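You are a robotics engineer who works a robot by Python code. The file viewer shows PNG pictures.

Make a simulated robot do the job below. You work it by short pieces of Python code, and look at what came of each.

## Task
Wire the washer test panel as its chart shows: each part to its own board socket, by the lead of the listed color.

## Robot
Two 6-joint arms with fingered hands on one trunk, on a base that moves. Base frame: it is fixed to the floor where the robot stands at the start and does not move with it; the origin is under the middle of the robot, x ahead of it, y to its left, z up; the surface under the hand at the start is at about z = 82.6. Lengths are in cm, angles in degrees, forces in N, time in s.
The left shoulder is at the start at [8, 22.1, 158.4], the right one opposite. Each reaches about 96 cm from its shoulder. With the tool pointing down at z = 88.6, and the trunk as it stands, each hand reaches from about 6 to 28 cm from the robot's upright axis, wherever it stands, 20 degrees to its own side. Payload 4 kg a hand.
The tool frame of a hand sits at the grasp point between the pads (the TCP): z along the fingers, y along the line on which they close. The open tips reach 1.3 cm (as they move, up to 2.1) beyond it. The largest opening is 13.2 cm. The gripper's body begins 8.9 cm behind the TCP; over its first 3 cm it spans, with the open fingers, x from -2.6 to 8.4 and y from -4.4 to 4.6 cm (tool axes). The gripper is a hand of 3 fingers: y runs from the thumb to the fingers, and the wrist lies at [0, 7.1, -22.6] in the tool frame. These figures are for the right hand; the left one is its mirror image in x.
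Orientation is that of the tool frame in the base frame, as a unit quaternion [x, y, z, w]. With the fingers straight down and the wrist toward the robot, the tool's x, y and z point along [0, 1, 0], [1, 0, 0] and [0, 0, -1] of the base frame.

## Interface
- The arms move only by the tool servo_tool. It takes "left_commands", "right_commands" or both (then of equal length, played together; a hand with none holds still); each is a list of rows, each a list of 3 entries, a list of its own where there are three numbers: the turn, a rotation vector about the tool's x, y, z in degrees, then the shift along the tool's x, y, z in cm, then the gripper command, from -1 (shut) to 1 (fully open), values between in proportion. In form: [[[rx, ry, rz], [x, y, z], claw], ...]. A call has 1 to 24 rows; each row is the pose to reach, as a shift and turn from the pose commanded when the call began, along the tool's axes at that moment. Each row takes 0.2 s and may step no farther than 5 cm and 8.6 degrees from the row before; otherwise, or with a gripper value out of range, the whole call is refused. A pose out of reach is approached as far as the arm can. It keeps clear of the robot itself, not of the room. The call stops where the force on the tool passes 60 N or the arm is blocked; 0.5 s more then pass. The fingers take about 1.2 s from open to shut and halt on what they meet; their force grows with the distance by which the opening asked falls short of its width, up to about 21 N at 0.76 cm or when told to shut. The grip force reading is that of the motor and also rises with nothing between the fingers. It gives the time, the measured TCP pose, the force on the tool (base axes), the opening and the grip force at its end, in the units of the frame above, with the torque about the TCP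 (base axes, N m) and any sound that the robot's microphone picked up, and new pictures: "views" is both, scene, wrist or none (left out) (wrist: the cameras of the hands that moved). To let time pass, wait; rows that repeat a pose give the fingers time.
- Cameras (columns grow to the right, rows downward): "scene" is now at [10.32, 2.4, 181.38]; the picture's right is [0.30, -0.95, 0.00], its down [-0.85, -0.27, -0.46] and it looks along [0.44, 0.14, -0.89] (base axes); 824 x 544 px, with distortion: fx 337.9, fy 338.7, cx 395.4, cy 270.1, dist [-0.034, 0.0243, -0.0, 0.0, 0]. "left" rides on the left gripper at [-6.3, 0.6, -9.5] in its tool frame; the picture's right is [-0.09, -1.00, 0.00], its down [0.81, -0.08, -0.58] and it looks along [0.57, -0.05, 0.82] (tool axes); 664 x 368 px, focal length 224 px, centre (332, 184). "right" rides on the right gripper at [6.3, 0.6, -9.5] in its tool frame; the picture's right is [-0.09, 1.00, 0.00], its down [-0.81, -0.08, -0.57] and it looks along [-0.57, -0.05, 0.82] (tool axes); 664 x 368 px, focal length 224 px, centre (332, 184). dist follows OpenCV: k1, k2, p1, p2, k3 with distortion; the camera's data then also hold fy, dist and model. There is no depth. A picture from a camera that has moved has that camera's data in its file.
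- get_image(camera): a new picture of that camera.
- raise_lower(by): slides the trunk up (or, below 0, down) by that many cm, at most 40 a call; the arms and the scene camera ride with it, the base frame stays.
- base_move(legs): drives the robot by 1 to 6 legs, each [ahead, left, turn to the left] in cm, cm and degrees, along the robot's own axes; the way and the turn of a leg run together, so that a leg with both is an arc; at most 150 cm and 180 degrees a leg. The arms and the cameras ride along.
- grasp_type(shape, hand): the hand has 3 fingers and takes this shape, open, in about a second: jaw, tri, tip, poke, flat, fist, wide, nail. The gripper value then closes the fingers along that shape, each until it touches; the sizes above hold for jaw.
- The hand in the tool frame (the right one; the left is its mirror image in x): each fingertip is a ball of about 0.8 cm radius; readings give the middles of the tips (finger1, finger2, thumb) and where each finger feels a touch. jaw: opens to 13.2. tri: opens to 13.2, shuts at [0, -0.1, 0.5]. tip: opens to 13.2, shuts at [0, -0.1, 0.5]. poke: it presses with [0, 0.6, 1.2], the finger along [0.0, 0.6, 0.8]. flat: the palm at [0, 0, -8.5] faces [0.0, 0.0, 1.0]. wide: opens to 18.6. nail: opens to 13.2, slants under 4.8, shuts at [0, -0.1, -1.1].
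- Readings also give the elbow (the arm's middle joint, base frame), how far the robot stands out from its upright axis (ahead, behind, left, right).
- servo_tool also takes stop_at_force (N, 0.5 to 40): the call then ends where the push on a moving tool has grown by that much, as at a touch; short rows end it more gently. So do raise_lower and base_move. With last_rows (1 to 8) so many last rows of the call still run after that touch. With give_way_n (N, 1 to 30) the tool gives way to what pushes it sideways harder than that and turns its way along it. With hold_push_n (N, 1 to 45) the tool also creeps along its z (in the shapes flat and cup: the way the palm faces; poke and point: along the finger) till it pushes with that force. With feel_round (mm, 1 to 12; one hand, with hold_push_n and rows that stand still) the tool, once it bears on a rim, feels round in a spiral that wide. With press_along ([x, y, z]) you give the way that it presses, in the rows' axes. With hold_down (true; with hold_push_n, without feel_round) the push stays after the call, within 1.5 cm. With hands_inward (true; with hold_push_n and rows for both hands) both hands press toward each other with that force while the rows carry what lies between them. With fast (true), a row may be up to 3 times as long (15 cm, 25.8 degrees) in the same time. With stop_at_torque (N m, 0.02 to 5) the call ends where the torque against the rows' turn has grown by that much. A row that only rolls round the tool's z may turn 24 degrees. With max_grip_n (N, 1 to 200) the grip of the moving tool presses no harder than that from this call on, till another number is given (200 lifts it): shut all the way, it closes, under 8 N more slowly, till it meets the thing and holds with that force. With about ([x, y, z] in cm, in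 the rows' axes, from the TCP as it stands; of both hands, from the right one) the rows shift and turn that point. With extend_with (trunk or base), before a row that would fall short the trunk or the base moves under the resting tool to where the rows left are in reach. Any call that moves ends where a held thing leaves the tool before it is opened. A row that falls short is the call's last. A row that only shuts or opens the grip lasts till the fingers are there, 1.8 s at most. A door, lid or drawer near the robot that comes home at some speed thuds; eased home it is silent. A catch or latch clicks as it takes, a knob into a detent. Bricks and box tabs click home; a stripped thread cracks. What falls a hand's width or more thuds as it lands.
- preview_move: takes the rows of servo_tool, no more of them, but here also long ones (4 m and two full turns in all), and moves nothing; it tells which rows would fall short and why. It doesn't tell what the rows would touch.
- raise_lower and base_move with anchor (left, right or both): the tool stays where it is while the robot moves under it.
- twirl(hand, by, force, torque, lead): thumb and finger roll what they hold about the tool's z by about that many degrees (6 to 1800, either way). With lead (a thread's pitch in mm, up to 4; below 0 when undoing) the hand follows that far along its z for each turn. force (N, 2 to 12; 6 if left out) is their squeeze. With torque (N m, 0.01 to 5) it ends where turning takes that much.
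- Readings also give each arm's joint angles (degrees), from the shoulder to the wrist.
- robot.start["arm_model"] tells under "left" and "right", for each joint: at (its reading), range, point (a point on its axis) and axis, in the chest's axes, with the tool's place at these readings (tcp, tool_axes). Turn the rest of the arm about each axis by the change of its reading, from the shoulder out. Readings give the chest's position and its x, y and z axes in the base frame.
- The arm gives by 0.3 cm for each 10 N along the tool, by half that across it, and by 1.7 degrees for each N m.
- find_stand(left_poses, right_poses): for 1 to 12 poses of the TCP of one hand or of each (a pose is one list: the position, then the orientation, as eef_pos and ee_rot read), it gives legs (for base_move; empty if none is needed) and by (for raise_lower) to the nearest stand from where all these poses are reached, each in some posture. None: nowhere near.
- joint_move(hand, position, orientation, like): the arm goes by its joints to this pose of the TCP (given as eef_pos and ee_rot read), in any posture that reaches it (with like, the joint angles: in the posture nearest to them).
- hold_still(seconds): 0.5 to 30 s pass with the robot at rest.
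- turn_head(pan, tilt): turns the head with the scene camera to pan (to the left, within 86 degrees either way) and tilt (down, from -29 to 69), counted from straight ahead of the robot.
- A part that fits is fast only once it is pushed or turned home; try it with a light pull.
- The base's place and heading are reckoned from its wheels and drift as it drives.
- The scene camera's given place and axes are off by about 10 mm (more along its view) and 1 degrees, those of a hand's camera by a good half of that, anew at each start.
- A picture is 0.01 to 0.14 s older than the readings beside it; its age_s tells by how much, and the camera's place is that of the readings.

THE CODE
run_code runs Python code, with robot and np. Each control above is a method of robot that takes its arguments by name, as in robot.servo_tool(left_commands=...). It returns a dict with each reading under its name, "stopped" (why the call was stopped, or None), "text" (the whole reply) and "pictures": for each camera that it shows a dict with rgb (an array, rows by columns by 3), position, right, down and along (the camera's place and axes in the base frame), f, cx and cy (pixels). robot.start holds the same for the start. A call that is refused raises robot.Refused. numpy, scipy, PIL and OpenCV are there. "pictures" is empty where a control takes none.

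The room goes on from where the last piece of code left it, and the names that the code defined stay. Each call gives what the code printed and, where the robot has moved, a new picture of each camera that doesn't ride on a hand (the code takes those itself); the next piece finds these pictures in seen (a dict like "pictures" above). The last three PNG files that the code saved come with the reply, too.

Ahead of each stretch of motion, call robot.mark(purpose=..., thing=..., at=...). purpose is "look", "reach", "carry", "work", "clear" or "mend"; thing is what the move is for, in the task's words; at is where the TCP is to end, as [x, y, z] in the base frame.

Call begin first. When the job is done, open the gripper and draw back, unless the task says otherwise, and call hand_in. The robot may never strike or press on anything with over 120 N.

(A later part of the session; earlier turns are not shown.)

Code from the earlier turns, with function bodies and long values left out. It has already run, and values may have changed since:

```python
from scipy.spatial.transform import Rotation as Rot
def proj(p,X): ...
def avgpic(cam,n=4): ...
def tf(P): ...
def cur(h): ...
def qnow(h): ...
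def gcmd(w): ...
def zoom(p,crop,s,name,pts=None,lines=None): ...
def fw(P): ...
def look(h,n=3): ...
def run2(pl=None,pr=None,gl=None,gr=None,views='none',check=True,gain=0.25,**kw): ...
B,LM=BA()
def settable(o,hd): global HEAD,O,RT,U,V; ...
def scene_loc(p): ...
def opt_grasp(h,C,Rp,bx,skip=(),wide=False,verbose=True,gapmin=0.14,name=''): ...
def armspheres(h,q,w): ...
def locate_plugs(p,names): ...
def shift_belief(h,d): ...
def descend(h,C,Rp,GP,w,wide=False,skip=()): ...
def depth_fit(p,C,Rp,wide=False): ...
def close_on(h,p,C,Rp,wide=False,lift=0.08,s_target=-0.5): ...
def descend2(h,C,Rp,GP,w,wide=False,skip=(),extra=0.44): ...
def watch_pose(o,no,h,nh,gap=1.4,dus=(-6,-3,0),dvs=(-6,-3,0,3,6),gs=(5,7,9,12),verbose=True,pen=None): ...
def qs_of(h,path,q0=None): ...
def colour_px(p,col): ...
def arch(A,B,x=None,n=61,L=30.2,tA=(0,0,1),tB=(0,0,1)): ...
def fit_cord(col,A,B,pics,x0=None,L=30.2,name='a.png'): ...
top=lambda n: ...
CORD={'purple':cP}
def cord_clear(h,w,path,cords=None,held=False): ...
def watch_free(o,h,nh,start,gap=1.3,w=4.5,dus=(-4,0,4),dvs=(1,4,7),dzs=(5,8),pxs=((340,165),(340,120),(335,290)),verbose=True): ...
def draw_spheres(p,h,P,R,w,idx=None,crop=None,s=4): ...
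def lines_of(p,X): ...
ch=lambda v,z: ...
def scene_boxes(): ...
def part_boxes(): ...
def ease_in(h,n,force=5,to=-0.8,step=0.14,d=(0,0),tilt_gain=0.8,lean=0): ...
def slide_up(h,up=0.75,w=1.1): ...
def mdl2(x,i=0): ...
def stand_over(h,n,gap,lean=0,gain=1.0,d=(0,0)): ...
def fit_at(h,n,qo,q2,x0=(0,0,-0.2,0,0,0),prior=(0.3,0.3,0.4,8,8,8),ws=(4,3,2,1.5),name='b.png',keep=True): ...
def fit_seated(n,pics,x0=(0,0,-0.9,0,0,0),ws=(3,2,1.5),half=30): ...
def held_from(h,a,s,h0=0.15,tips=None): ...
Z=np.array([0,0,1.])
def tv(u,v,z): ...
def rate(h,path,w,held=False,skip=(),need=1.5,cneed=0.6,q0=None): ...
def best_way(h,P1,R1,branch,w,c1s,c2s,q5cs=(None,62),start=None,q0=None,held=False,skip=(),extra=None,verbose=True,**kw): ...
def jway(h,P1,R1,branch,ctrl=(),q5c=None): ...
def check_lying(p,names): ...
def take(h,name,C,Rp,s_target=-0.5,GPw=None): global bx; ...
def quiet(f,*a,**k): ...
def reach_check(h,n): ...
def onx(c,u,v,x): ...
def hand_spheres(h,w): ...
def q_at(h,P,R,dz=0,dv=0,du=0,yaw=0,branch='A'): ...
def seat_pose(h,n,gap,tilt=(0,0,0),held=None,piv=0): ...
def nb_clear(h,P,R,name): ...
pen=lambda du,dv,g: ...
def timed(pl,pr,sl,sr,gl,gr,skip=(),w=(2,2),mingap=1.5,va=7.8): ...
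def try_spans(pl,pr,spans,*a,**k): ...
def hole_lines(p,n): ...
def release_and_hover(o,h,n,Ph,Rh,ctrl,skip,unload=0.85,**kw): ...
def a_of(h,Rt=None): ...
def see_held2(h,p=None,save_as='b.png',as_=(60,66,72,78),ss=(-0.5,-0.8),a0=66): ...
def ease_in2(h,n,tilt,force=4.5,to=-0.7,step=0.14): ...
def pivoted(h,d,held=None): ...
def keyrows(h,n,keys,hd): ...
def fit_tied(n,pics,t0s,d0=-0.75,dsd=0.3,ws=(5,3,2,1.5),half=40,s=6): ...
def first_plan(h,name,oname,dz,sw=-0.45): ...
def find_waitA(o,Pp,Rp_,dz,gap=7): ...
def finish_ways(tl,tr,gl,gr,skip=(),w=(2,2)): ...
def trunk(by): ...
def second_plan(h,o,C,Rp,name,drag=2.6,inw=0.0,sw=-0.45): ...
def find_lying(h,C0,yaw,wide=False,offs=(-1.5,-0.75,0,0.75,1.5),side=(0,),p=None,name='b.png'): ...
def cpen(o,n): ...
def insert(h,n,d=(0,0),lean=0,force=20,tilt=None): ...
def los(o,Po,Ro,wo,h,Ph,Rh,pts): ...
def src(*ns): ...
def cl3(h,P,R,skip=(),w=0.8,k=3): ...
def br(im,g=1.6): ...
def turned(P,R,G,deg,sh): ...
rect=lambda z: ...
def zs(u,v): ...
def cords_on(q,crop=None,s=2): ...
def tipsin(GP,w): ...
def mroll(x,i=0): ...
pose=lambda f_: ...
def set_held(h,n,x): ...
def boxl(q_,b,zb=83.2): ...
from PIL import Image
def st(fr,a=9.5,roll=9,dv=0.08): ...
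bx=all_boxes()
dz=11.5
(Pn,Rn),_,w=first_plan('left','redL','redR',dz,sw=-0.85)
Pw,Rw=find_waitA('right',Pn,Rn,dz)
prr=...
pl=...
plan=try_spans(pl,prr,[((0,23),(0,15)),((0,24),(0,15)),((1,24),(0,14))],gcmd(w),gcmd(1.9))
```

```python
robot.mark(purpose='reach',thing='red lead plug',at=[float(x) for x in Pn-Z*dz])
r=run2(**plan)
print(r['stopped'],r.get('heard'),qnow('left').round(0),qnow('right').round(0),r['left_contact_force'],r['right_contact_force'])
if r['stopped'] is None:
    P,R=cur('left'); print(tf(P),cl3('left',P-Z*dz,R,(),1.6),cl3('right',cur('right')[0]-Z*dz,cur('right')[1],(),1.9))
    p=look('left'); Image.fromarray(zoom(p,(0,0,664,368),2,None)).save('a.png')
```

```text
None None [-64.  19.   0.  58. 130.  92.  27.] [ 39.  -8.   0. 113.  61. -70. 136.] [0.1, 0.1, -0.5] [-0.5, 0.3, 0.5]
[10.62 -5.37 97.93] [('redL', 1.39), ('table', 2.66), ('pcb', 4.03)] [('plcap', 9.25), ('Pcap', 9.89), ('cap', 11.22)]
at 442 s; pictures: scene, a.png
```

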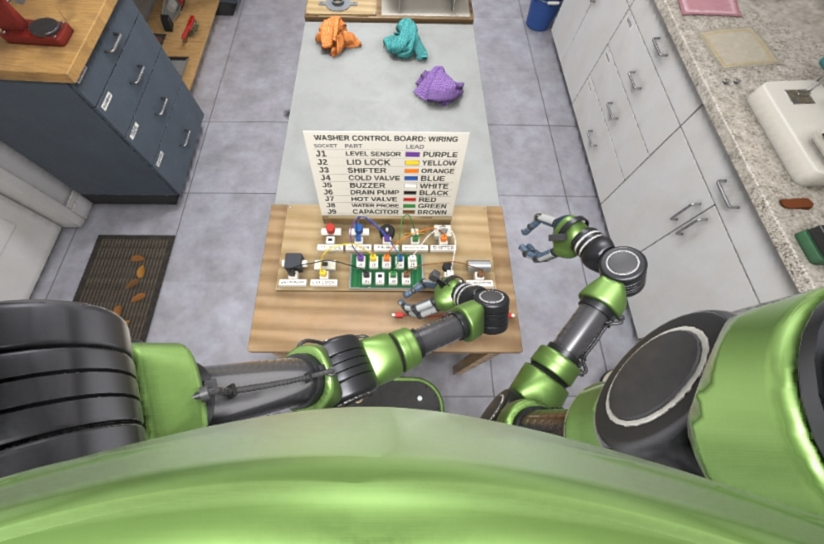

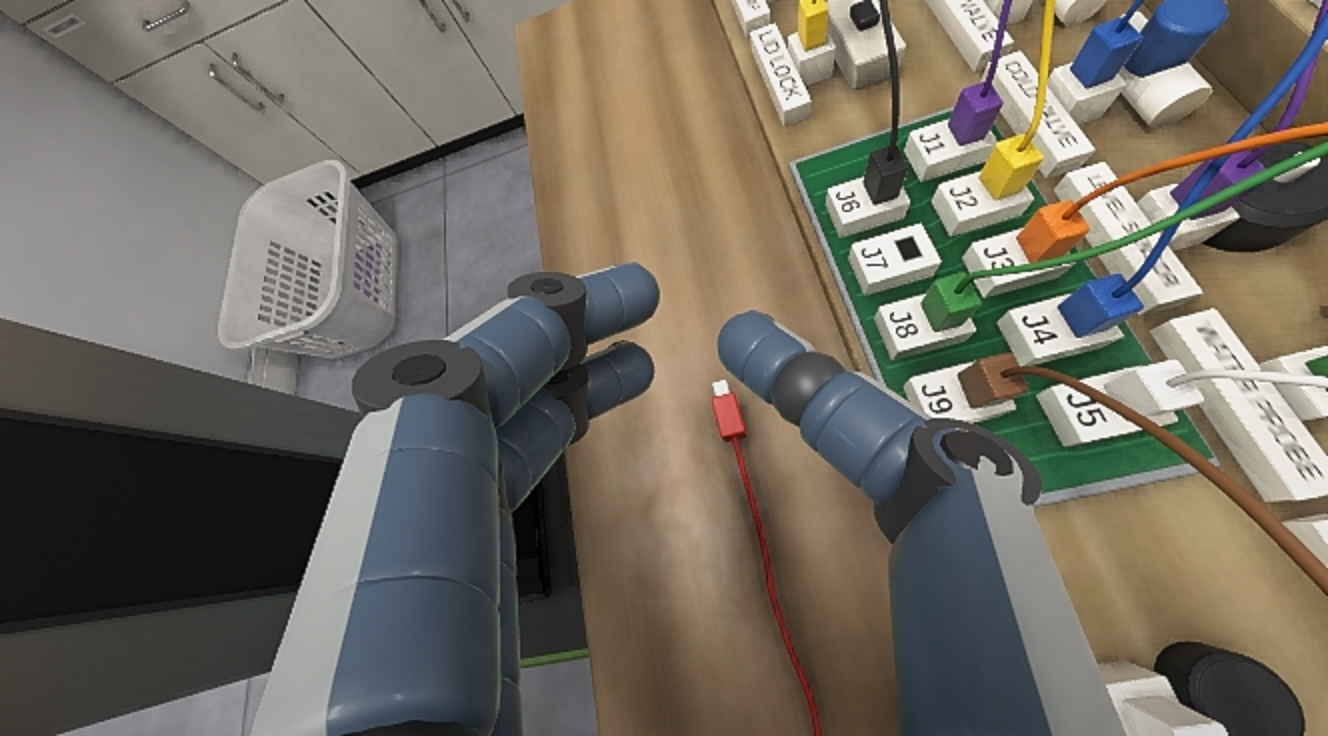

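```python
pA=p
P,R=cur('left'); print(cord_clear('left',1.6,[(P-Z*d,R) for d in (0,6,11.5,14)]))
r=trunk(-11.5)
h='left'
p,C,Rp=find_lying(h,fw(LM['redL']),HEAD+90,offs=(-1,0,1),side=(-0.5,0,0.5))
```

```text
[(7.4, 'brown', 47), (6.0, 'brown', 47), (7.0, 'brown', 47), (7.5, 'brown', 47)]
trunk [24.37, 19.1, 146.69] None
left [-0.06 -0.09 -0.12]
right [ 0.13 -0.04 -0.02]
plug at [10.65 -3.81 83.02] yaw 90.3 fit 0.33 103 [179, 179, 141, 118, 108, 84, 76, 63, 59]
at 444 s; pictures: scene, b.png
```

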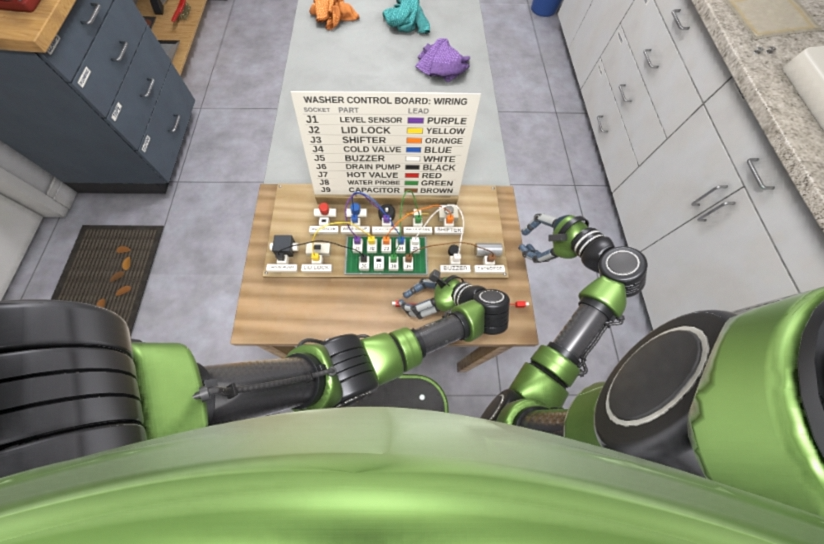

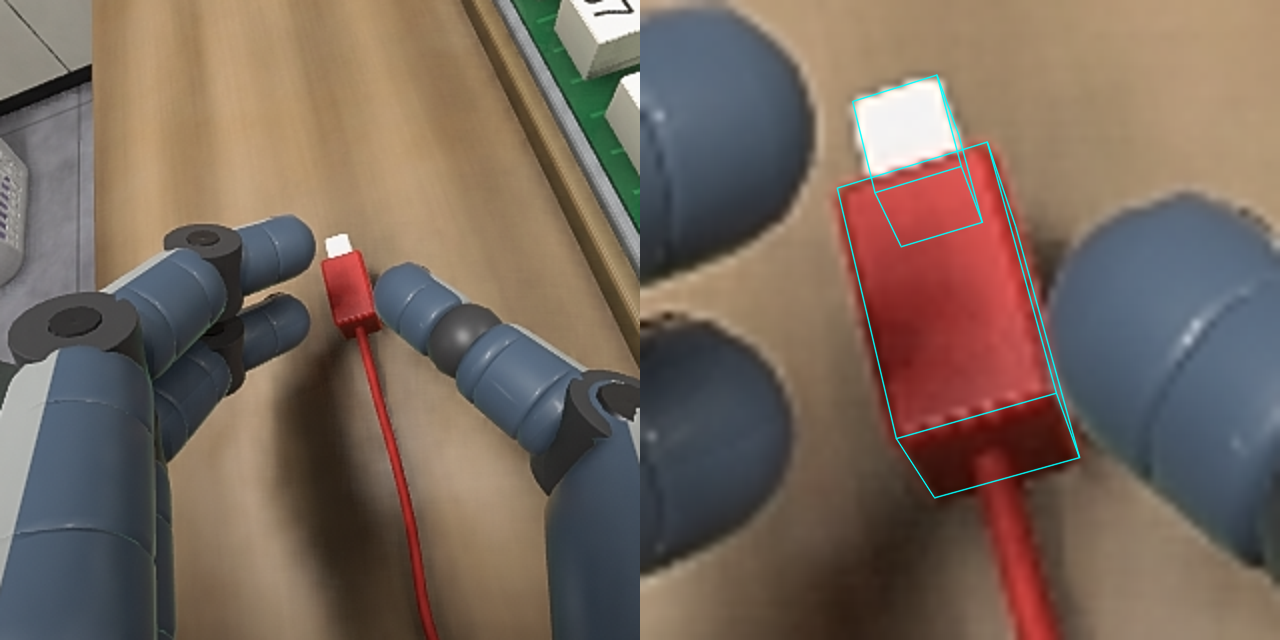

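```python
GPw=opt_grasp(h,tf(C),RT.T@Rp,bx,('redL',),name='redL',sw=-0.85)
p,C,Rp,ok=take(h,'redL',C,Rp,s_target=-0.92,GPw=GPw)
print(ok)
```

```text
redL a,eps,psi,s0,h0,dy,w [55.99  2.99 -0.01 -0.85  0.15 -0.    1.6 ] gaps [0.3  0.39] tips s,h [-0.82  0.05 -0.9   0.22] [('panel', np.float64(2.24)), ('pcb', np.float64(2.48)), ('J9', np.float64(3.41))]
lowest tip over table 0.06 [('panel', (2.24, 47)), ('pcb', (2.48, 47)), ('J9', (3.41, 47))]
down: stopped in row 9 (left hand): the force on the tool changed  [0.7, 0.5, -0.1] touch [None, None, [0.52, -1.82, 1.51]] z against plan -0.01
plug at [10.62 -3.88 83.02] moved [-0.03 -0.07  0.  ] yaw 91.6 fit 0.23 84
tips in plug frame [[0.5, 0.72, 2.0], [-0.7, 1.67, 0.13], [-0.97, -1.89, 0.12]]
closed: w 1.14 gf 20.9 F [0.0, -0.3, 3.7] tips [[-1.15, 0.53, 0.17], [1.19, 1.32, 0.46], [-0.08, -0.82, 0.05]] touch [[-0.69, 0.21, 1.1], [0.86, 0.91, 0.35], [0.29, -0.25, 0.21]]
pinch at s -0.95
True
at 448 s; pictures: scene, a.png
```

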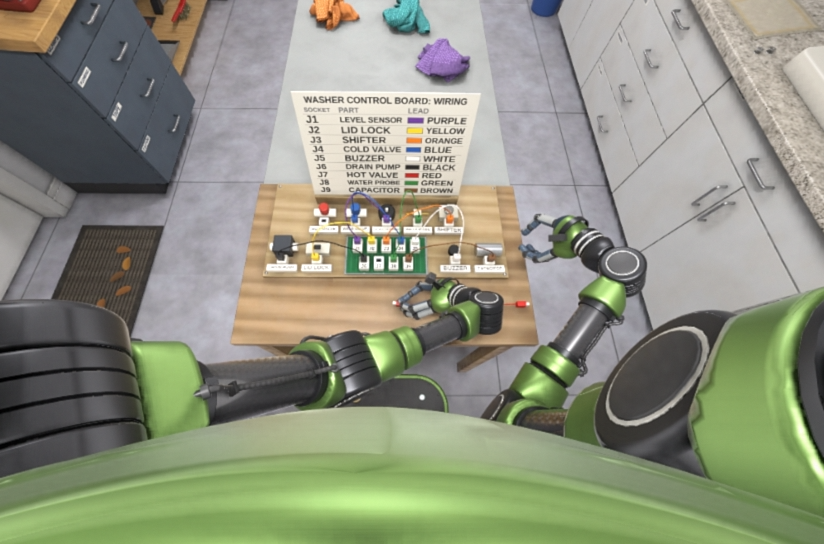

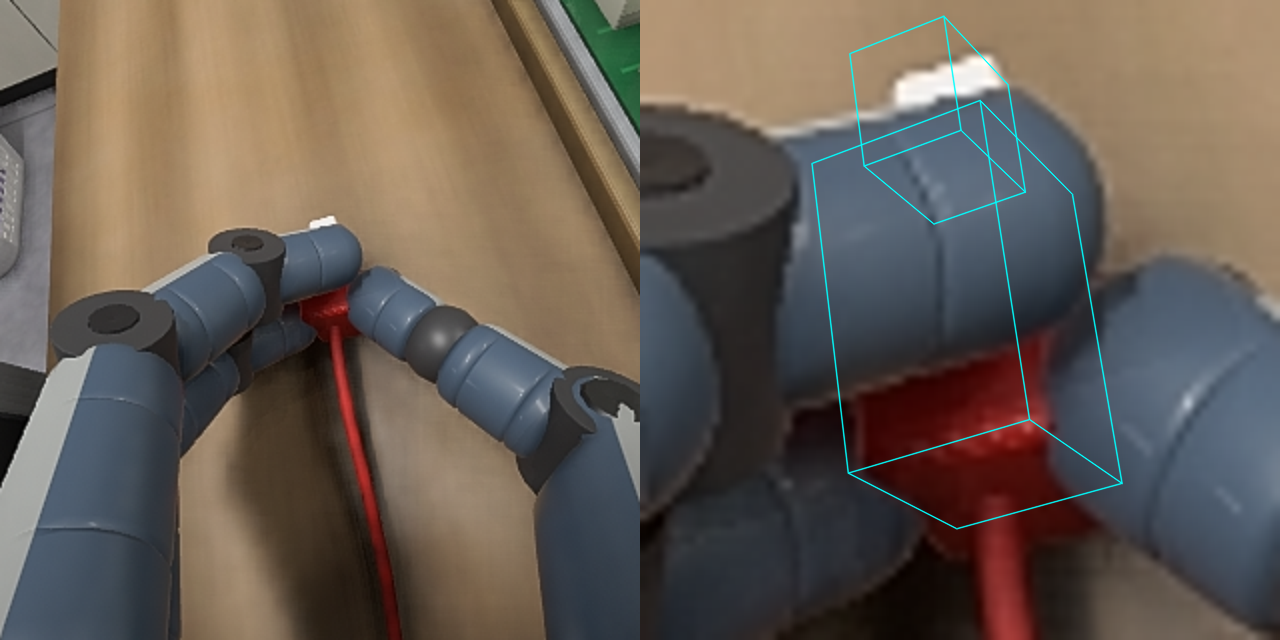

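```python
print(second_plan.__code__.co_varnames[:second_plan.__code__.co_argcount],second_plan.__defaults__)
plan,(Pn,Rn),_,Ct,w=second_plan('left','right',C,Rp,'redR',drag=3,sw=-0.85)
print(Ct,w,tf(Pn))
print([tf(x[0]).round(0).tolist() for x in plan['pl'][::3]],tf(plan['pl'][-1][0]))
print([tf(x[0]).round(0).tolist() for x in plan['pr'][::3]])
print([c[:2] for c in cord_clear('right',1.9,plan['pr'][::2])])
print([c[:2] for c in cord_clear('left',0.8,plan['pl'][::2])])
```

```text
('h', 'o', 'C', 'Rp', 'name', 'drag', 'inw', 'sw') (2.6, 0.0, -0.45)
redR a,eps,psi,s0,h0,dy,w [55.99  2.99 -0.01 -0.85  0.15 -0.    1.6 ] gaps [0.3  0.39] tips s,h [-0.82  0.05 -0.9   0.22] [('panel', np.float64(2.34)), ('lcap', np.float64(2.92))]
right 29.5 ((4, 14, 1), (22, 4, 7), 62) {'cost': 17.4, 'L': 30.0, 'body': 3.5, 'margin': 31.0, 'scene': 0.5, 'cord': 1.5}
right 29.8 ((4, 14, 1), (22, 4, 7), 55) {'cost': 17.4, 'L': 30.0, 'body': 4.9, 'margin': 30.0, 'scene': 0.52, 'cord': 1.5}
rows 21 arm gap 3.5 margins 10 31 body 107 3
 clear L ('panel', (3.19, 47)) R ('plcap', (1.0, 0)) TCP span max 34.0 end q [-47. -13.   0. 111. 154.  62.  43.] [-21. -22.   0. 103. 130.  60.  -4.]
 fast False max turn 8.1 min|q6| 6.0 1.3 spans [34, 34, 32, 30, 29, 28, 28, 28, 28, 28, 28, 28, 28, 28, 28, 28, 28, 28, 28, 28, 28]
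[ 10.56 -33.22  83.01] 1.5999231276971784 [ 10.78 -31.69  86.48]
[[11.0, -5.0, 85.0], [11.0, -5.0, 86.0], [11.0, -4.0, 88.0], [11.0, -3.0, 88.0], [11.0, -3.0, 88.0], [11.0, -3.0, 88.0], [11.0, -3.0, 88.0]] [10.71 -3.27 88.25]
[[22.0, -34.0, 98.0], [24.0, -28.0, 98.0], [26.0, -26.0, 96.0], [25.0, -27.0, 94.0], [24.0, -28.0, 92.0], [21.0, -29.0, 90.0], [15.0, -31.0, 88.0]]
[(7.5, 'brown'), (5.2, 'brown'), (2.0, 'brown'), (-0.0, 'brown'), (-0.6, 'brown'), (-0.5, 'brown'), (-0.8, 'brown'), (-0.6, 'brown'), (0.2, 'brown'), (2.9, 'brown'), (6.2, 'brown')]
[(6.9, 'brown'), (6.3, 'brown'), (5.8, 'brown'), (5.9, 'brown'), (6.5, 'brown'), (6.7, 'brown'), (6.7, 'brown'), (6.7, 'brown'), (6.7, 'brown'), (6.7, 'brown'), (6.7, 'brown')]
at 448 s; pictures: scene
```

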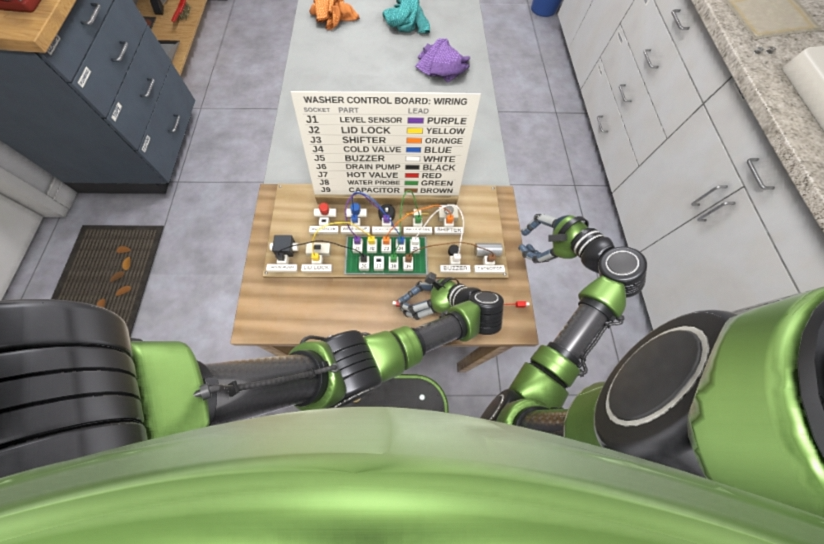

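```python
prr=best_way('right',Pn,Rn,'B',1.9,[(0,0,0),(4,0,4),(4,4,4),(0,-4,4),(8,0,6)],[(18,-2,10),(12,-2,12),(18,-4,14),(8,-2,10),(22,-4,10)],q5cs=(35,45,55),cneed=2.0,need=2.0,skip=('redR',))
print([tf(x[0]).round(0).tolist() for x in prr[::6]])
print([c[:2] for c in cord_clear('right',1.9,prr[::5])])
pl0=[cur('left')]+plan['pl']
print([ (tf(x[0]).round(1).tolist()) for x in plan['pl'][:8]], [round(np.degrees(Rot.from_matrix(pl0[0][1].T@x[1]).magnitude())) for x in plan['pl']])
print(plan['gl'],plan['gr'])
```

```text
right 23.9 ((8, 0, 6), (18, -4, 14), 45) {'cost': 19.7, 'L': 27.0, 'body': 4.6, 'margin': 28.0, 'scene': 0.0, 'cord': 0.8}
right 24.4 ((8, 0, 6), (18, -4, 14), 35) {'cost': 20.0, 'L': 27.0, 'body': 5.2, 'margin': 27.0, 'scene': 0.0, 'cord': 0.9}
[[22.0, -34.0, 98.0], [24.0, -34.0, 99.0], [26.0, -34.0, 100.0], [27.0, -34.0, 101.0], [27.0, -34.0, 101.0], [26.0, -34.0, 100.0], [25.0, -34.0, 98.0], [23.0, -34.0, 96.0], [20.0, -33.0, 94.0], [16.0, -33.0, 90.0], [11.0, -32.0, 86.0]]
[(7.5, 'brown'), (7.9, 'brown'), (8.5, 'brown'), (9.0, ''), (8.9, 'brown'), (8.6, 'brown'), (8.0, 'brown'), (7.5, 'brown'), (5.2, 'brown'), (2.6, 'brown'), (1.2, 'brown'), (2.5, 'brown'), (6.2, 'brown')]
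[[10.7, -4.8, 84.9], [10.7, -4.7, 85.3], [10.7, -4.7, 85.8], [10.7, -4.5, 86.3], [10.7, -4.4, 86.8], [10.7, -4.1, 87.2], [10.7, -3.9, 87.6], [10.7, -3.7, 87.9]] [3, 8, 14, 22, 30, 38, 45, 52, 57, 61, 61, 61, 61, 61, 61, 61, 61, 61, 61, 61, 61]
-1 -0.7454661927731547
at 448 s; pictures: none, as the robot has not moved
```

```python
prr=best_way('right',Pn,Rn,'B',1.9,[(8,0,6),(10,0,6),(12,0,8),(10,-3,5)],[(18,-4,14),(14,-4,14),(16,-7,14),(12,-4,16),(16,-4,18),(12,-7,12)],q5cs=(35,42),cneed=2.0,need=2.0,skip=('redR',))
print([tf(x[0]).round(0).tolist() for x in prr[::6]])
print([c[0] for c in cord_clear('right',1.9,prr[::3])])
pl_=pl0[:11]
plan2=try_spans(pl_,prr,[((0,10),(0,22)),((0,10),(0,23)),((0,10),(0,24)),((0,10),(1,24))],-1,gcmd(w),skip=('redR','redL','table'),w=(0.8,1.7))
```

```text
right 21.9 ((10, -3, 5), (14, -4, 14), 35) {'cost': 19.7, 'L': 27.0, 'body': 4.0, 'margin': 28.0, 'scene': 0.0, 'cord': 0.0}
right 22.3 ((12, 0, 8), (14, -4, 14), 42) {'cost': 19.9, 'L': 29.0, 'body': 4.6, 'margin': 28.0, 'scene': 0.0, 'cord': 0.0}
[[22.0, -34.0, 98.0], [25.0, -35.0, 99.0], [26.0, -35.0, 100.0], [27.0, -36.0, 100.0], [26.0, -36.0, 100.0], [25.0, -35.0, 99.0], [24.0, -35.0, 98.0], [21.0, -35.0, 96.0], [18.0, -34.0, 94.0], [15.0, -33.0, 90.0], [11.0, -32.0, 86.0]]
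[7.5, 7.8, 8.4, 8.9, 9.0, 9.0, 9.0, 9.0, 9.0, 9.0, 8.7, 8.4, 8.2, 6.5, 4.5, 2.9, 2.1, 2.2, 2.9, 4.4, 6.2]
rows 22 arm gap 3.7 margins 10 28 body 107 4
 clear L ('panel', (3.31, 47)) R ('lcap', (3.85, 47)) TCP span max 37.7 end q [-47. -13.   0. 111. 154.  62.  43.] [-21. -22.   0. 103. 130.  60.  -4.]
 fast False max turn 8.1 min|q6| 6.0 1.4 spans [35, 36, 37, 37, 38, 38, 38, 37, 37, 36, 36, 35, 35, 34, 33, 32, 31, 31, 30, 29, 29, 28]
at 448 s; pictures: scene
```

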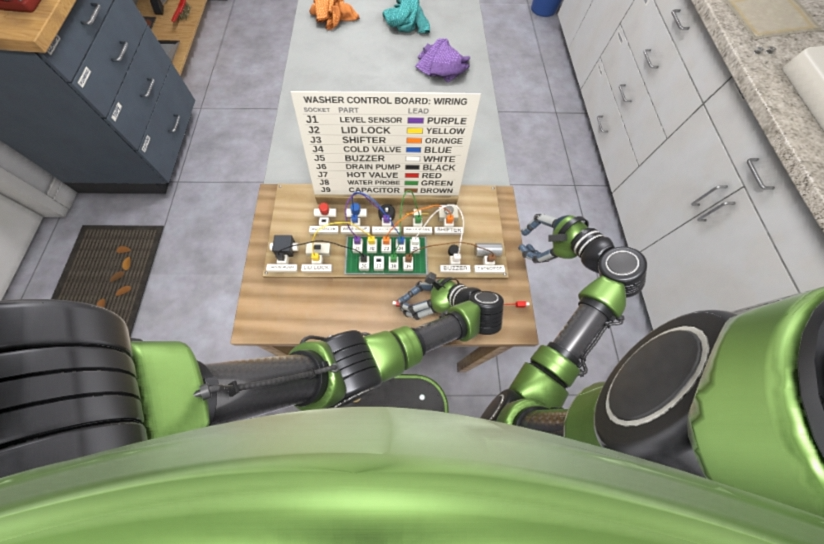

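```python
robot.mark(purpose='reach',thing='red lead, second plug',at=[float(x) for x in Pn])
r=run2(**plan2)
print(r['stopped'],r.get('heard'),qnow('left').round(0),qnow('right').round(0),r['left_contact_force'],r['right_contact_force'],r['left_fingertips'],r.get('left_touch'))
h='right'
p,C,Rp=find_lying(h,fw(Ct),HEAD-90,offs=(-2,-1,0,1,2),side=(-0.6,0,0.6))
```

```text
None None [-48. -13.   0. 111. 154.  62.  43.] [-21. -22.   0. 103. 130.  60.  -4.] [-0.5, -0.5, 0.6] [0.6, -0.4, 0.3] [[-1.19, 0.08, 0.05], [1.13, 1.42, 0.54], [0.01, -0.75, 0.21]] [None, [0.88, 0.84, 0.6], [0.18, -0.29, 0.28]]
plug at [ 10.34 -33.41  83.02] yaw -88.9 fit 0.25 105 [210, 207, 206, 130, 129, 123, 104, 83, 81, 77, 73, 68, 54, 39]
at 453 s; pictures: scene, b.png
```

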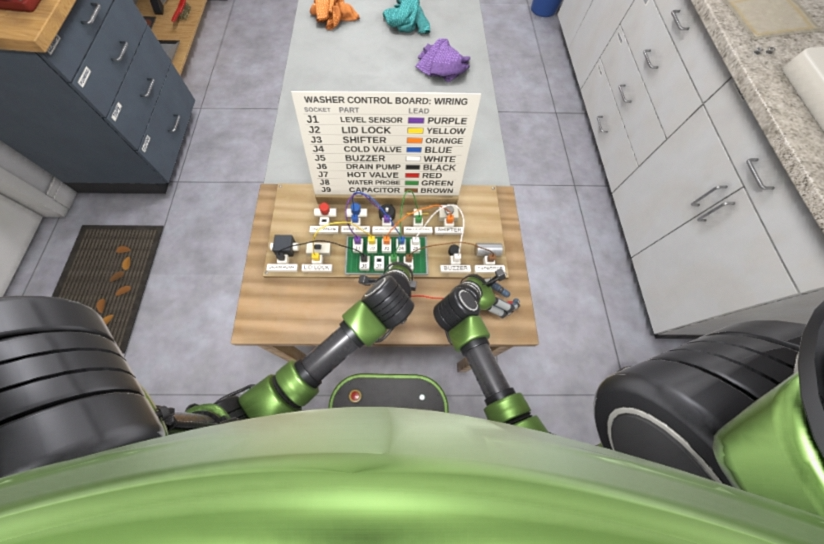

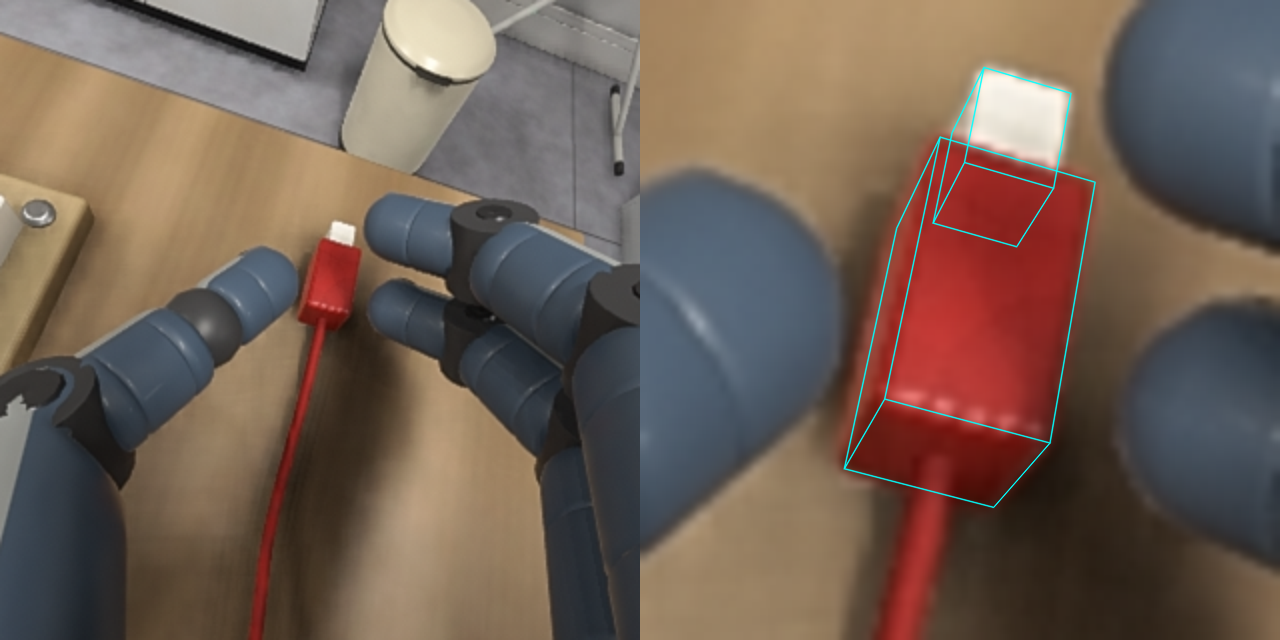

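```python
GPw=opt_grasp(h,tf(C),RT.T@Rp,bx,('redR',),name='redR',sw=-0.85)
p,C,Rp,ok=take(h,'redR',C,Rp,s_target=-0.9,GPw=GPw)
print(ok)
```

```text
redR a,eps,psi,s0,h0,dy,w [55.99  2.99 -0.01 -0.85  0.15 -0.    1.6 ] gaps [0.3  0.39] tips s,h [-0.82  0.05 -0.9   0.22] [('panel', np.float64(2.64)), ('lcap', np.float64(3.24))]
lowest tip over table 0.06 [('panel', (2.64, 47)), ('lcap', (3.24, 47)), ('lbuzzer', (4.97, 50))]
down: stopped in row 10 (right hand): the force on the tool change [0.4, 0.0, 0.6] touch [None, None, [-0.48, -1.76, 1.43]] z against plan -0.06
plug at [ 10.35 -33.44  83.02] moved [ 0.01 -0.03  0.  ] yaw -89.6 fit 0.29 100
tips in plug frame [[0.3, -0.93, 1.96], [-0.83, -1.81, 0.1], [-1.18, 1.74, 0.11]]
closed: w 1.1 gf 20.6 F [-1.1, -0.2, 2.8] tips [[1.19, 0.53, 0.25], [-1.25, 1.41, 0.55], [-0.03, -0.91, 0.27]] touch [[0.74, 0.34, 1.13], [-0.94, 0.88, 0.4], [-0.24, -0.33, 0.22]]
pinch at s -0.88
True
at 458 s; pictures: scene, a.png
```

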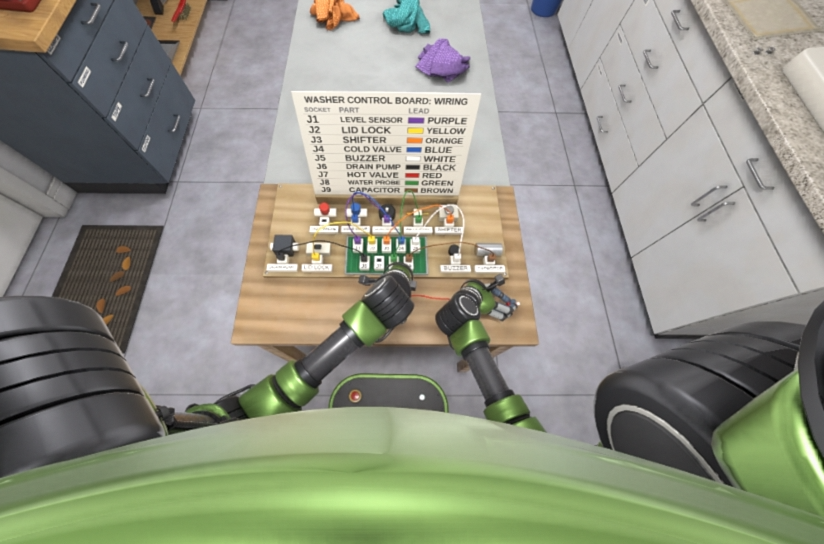

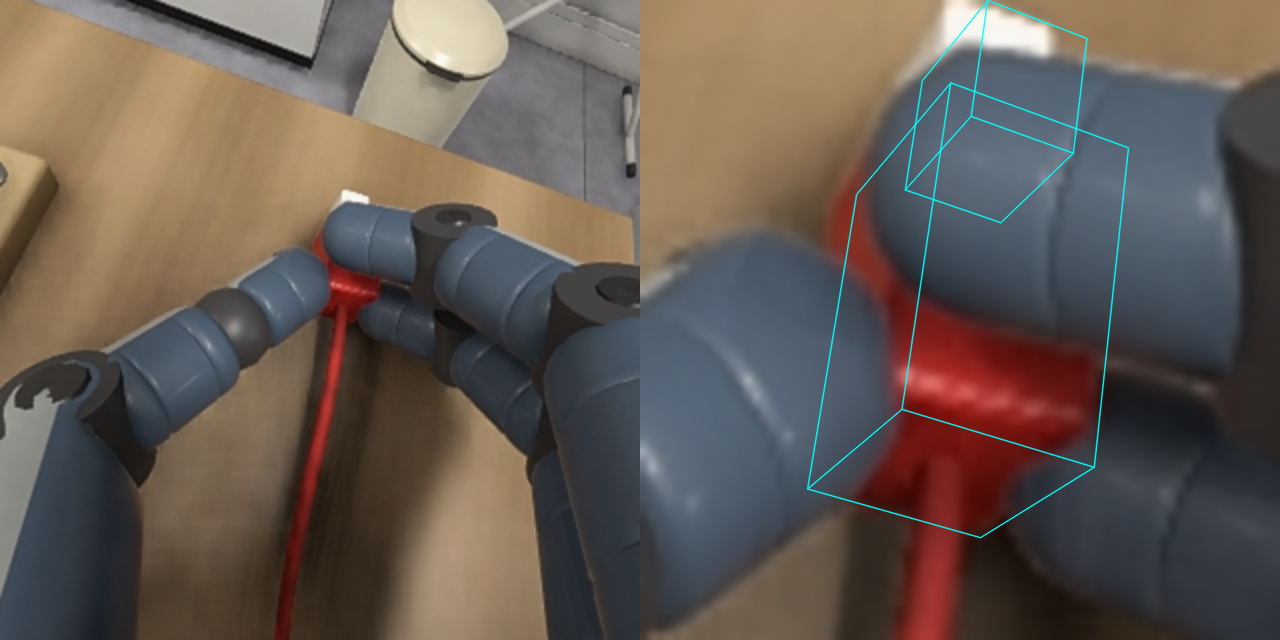

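```python
Image.fromarray(cords_on(pA,(330,0,664,330),3)).save('a.png')
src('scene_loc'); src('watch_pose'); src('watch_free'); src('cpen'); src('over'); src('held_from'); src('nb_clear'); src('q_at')
```

```text
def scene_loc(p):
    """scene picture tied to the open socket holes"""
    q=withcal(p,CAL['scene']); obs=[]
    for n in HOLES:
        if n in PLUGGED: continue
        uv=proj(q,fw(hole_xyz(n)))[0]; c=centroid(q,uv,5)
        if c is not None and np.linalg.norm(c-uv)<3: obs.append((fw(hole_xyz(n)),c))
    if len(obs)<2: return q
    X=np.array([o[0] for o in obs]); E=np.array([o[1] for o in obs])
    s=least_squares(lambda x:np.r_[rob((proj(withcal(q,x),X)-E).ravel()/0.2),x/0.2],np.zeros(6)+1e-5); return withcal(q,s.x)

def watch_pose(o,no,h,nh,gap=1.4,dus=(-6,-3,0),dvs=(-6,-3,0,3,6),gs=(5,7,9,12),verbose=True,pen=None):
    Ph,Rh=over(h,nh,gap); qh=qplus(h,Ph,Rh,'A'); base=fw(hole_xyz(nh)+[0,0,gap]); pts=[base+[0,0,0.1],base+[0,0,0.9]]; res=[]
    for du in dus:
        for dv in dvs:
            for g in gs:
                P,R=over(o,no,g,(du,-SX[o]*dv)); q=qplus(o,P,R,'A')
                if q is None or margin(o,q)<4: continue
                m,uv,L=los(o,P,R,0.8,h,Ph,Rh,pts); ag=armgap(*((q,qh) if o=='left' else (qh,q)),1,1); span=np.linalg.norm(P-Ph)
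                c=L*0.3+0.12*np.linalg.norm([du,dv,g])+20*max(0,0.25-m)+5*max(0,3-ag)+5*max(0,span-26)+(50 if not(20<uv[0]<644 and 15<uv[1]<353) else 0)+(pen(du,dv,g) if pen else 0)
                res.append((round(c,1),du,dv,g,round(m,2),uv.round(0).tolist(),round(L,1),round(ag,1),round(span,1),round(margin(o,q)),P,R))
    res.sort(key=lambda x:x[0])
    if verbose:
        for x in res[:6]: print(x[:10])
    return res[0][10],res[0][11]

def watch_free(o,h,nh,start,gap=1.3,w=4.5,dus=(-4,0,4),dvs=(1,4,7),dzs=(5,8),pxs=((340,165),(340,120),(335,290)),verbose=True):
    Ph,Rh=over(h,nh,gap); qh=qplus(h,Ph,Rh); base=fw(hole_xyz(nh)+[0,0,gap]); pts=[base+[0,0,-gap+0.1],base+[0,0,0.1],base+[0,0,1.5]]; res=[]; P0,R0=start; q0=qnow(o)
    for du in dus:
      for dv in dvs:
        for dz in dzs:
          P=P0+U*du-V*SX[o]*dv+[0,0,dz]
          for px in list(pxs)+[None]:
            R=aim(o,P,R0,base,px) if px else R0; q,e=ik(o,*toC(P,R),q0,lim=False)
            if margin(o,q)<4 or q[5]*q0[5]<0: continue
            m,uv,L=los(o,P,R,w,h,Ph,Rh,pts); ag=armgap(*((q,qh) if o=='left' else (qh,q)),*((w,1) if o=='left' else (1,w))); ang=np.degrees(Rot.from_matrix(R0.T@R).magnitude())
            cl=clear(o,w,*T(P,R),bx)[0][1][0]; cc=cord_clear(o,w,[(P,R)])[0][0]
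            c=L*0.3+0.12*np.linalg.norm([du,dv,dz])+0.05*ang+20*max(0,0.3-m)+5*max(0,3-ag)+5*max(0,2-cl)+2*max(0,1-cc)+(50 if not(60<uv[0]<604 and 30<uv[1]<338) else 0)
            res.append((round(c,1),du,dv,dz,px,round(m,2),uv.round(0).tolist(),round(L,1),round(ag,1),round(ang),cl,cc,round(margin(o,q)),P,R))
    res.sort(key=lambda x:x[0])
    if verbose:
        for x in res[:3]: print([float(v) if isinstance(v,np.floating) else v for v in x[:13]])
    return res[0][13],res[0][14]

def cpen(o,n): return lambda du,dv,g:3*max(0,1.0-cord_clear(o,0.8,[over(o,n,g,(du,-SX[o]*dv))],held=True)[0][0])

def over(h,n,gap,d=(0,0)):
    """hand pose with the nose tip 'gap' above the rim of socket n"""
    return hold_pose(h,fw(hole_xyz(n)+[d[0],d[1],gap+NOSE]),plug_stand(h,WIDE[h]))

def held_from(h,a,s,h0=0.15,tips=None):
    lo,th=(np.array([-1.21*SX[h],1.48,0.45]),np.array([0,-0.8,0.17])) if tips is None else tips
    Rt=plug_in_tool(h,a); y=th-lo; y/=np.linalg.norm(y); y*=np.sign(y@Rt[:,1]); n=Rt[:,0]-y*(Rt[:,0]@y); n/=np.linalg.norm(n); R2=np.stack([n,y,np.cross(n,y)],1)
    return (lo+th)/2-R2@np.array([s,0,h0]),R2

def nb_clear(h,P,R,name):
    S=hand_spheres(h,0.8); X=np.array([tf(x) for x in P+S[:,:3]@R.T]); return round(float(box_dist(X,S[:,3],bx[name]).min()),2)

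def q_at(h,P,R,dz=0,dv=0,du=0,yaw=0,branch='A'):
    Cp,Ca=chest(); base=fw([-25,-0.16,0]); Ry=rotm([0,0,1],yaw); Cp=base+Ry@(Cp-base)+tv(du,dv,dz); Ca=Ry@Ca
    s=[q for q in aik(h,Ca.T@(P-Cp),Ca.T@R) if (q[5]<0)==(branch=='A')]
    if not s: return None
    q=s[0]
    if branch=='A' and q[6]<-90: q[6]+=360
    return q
at 458 s; pictures: a.png
```

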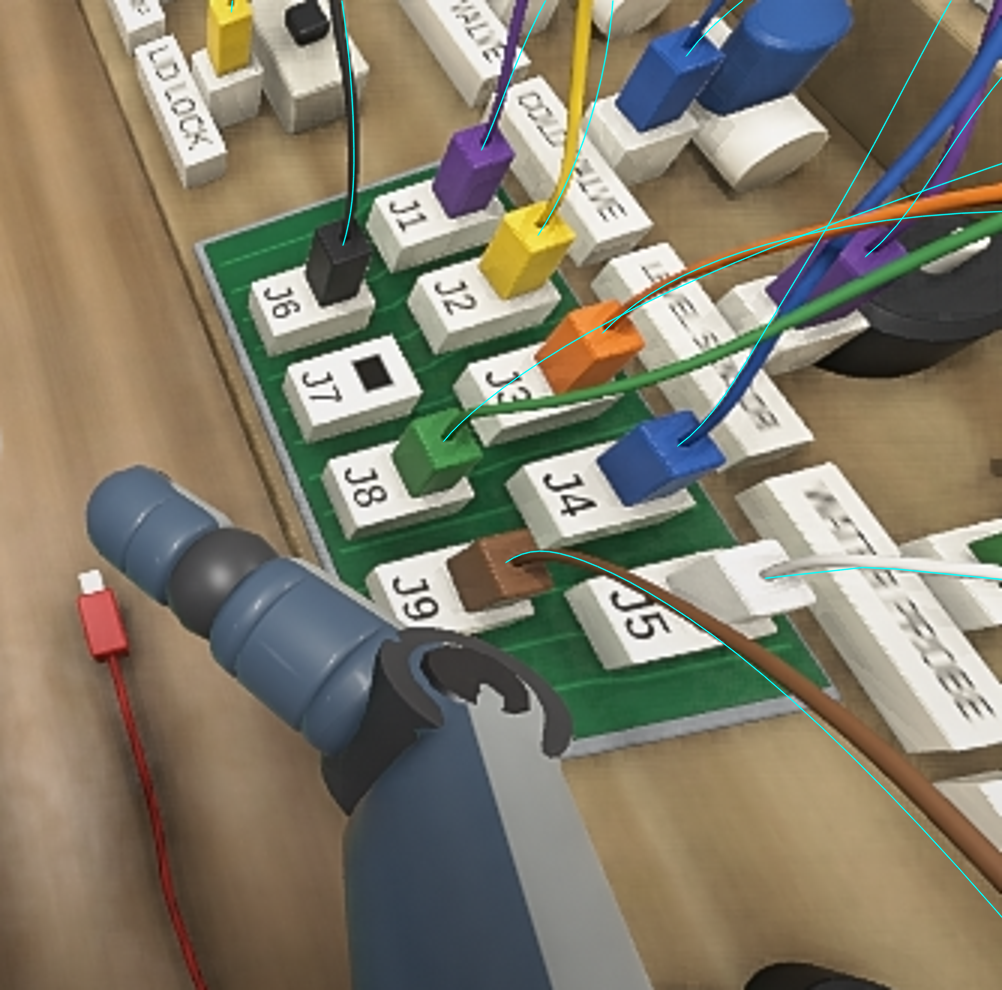

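```python
sc1=scene_loc(avgpic('scene',3))
ENDS={k:(c[0].copy(),c[-1].copy()) for k,c in CORD.items()}
def x_of(c):
    idx=np.linspace(0,len(c)-1,9)[1:-1].round().astype(int); return c[idx].ravel()
NEW={}
for col in ['green','yellow','purple','blue','orange']:
    try:
        c,x=fit_cord(col,*ENDS[col],[pA,sc1],x0=x_of(CORD[col]),name=None); NEW[col]=c
        print(col,[c[i].round(1).tolist() for i in (6,12,20,30,40,50)])
    except Exception as e: print(col,e)
OLD=dict(CORD); CORD.update(NEW)
Image.fromarray(cords_on(pA,(330,0,664,330),3)).save('a.png'); Image.fromarray(cords_on(sc1,(260,180,520,290),5)).save('b.png')
```

```text
green [[22.7, -3.5, 90.4], [24.1, -4.2, 93.0], [26.5, -4.3, 96.3], [30.5, -5.2, 99.0], [34.4, -7.4, 97.4], [35.2, -8.8, 92.8]]
yellow [[22.6, 18.9, 90.8], [23.2, 18.5, 93.8], [24.2, 16.6, 97.1], [25.6, 12.3, 98.9], [26.4, 7.9, 96.9], [26.9, 5.2, 92.7]]
purple [[27.3, 8.4, 90.8], [27.0, 9.3, 93.7], [27.6, 9.5, 97.6], [30.6, 6.8, 99.9], [32.6, 3.7, 96.8], [33.7, 1.4, 92.6]]
blue [[27.4, -3.5, 90.8], [27.7, -2.4, 93.7], [29.0, -0.6, 97.0], [31.1, 3.4, 98.9], [34.1, 6.8, 97.2], [35.2, 8.1, 92.7]]
orange [[27.7, -0.6, 90.8], [28.3, -1.8, 93.5], [29.2, -4.4, 96.3], [31.0, -8.8, 97.6], [33.1, -13.1, 96.2], [34.2, -16.4, 92.6]]
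at 458 s; pictures: a.png, b.png
```

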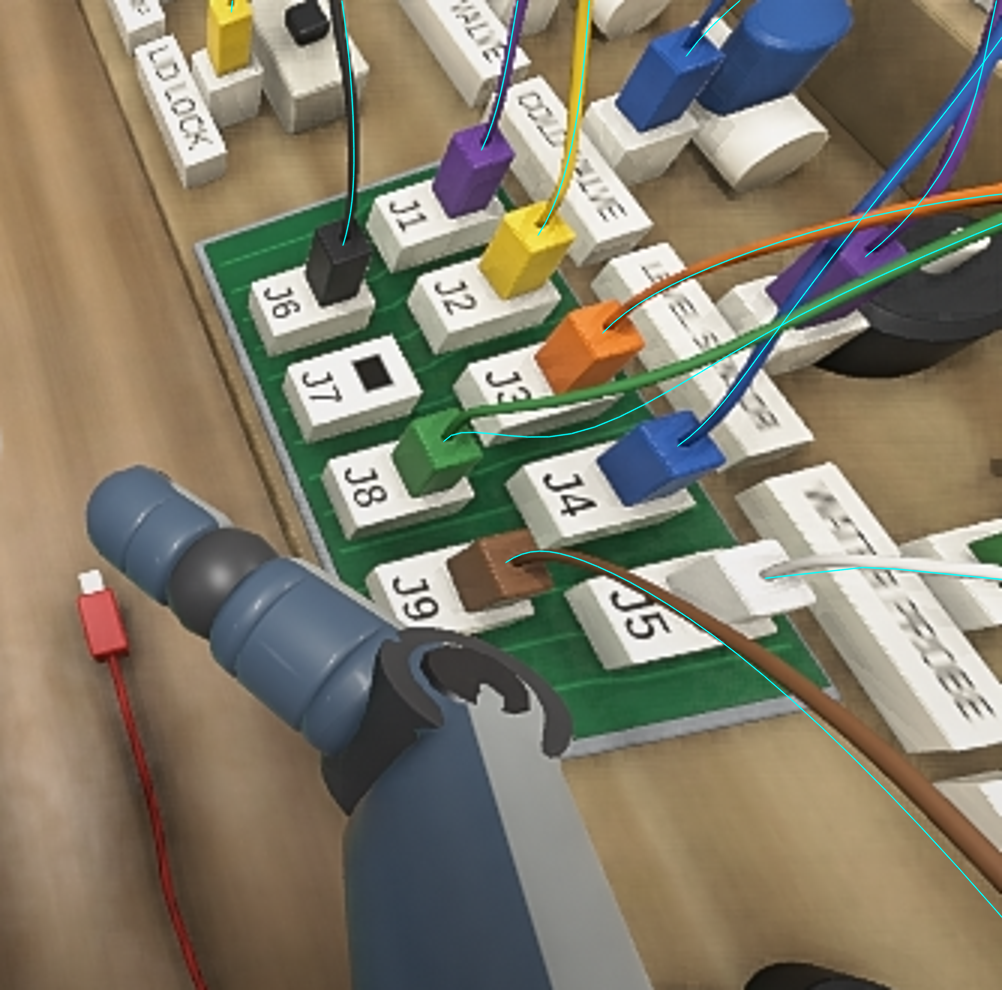

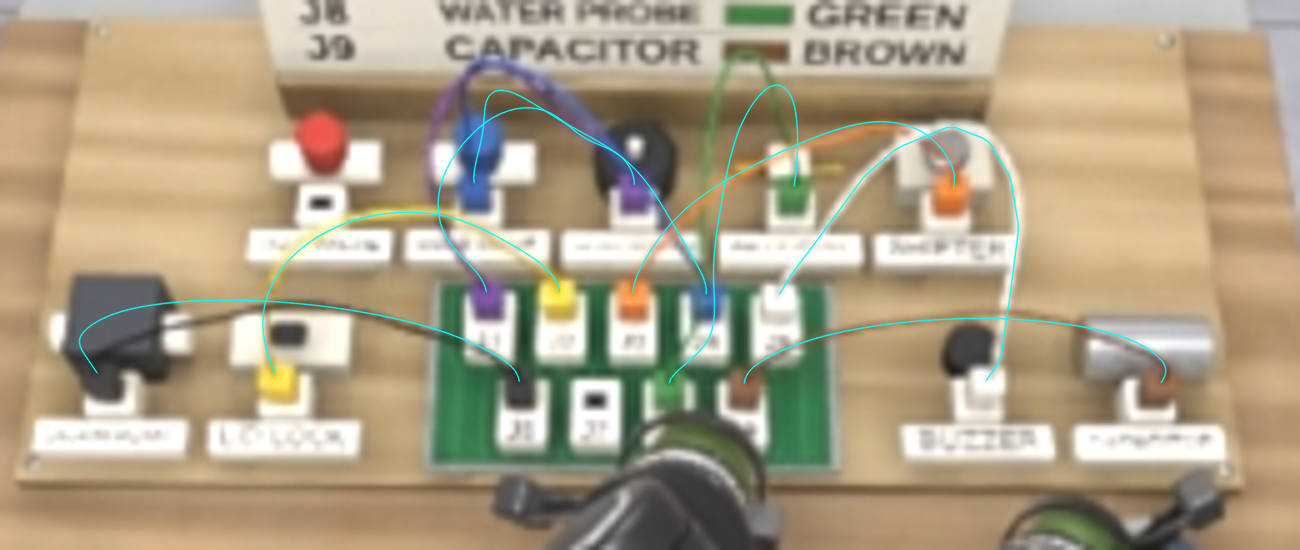

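```python
from scipy.spatial import cKDTree
from scipy.optimize import least_squares
def fit_pts(col,obs,x0,L=30.2):
    A,B_=ENDS[col]
    def res_(x):
        c=arch(A,B_,x,n=241); X=c@RT.T+fw([0,0,0]); o=[]
        for p_,px,wt in obs: o.append(cKDTree(proj(p_,X)).query(px)[0]*wt)
        c=c[::12]; ds=np.linalg.norm(np.diff(c,axis=0),axis=1); o+=[(ds-L/20)*6,np.diff(c,2,axis=0).ravel()*2.0]
        return np.concatenate(o)
    x=least_squares(res_,x0,diff_step=1e-3,max_nfev=60).x; return arch(A,B_,x)
S_=lambda L:np.array(L)/5+[260,180]-0.4; A_=lambda L:np.array(L)/3+[330,0]-0.33
PT={'green':(S_([(690,330),(703,250),(708,170),(715,100),(745,52),(775,80),(790,140)]),A_([(480,410),(560,400),(650,380),(750,338),(850,288),(1000,222)])),
'purple':(S_([(455,235),(435,170),(440,110),(465,70),(490,62),(540,90),(600,150)]),A_([(505,70),(518,0),(935,195),(965,130),(990,50)])),
'blue':(S_([(660,210),(600,140),(540,80),(490,60),(465,85),(470,140)]),A_([(740,380),(800,290),(870,195),(950,110),(1000,45),(720,0)])),
'black':(S_([(470,345),(380,313),(280,306),(180,322),(110,355)]),A_([(350,150),(345,60),(338,0)]))}
for col,(a_,b_) in PT.items():
    c=fit_pts(col,[(sc1,a_,1.0),(pA,b_,0.5)],x_of(OLD[col])); CORD[col]=c; print(col,[c[i].round(1).tolist() for i in (6,12,20,30,40,50)])
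Image.fromarray(cords_on(pA,(330,0,664,330),3)).save('a.png'); Image.fromarray(cords_on(sc1,(260,180,520,290),5)).save('b.png')
```

```text
green [[23.4, -2.8, 90.5], [25.5, -3.5, 92.7], [28.3, -3.8, 95.7], [32.5, -4.1, 98.5], [36.4, -6.2, 97.1], [36.1, -8.2, 92.6]]
purple [[27.2, 8.4, 90.8], [27.4, 9.1, 93.8], [29.5, 9.8, 97.1], [33.8, 8.6, 98.8], [35.6, 5.4, 96.0], [34.8, 2.2, 92.1]]
blue [[27.6, -3.3, 90.8], [28.3, -2.1, 93.5], [30.0, 0.0, 96.5], [32.6, 3.8, 98.9], [35.4, 7.4, 97.6], [35.2, 9.1, 93.1]]
black [[22.0, 6.8, 90.7], [22.0, 8.7, 93.0], [22.1, 12.0, 95.2], [22.1, 16.9, 96.0], [22.0, 21.8, 94.9], [21.8, 25.9, 92.0]]
at 458 s; pictures: a.png, b.png
```

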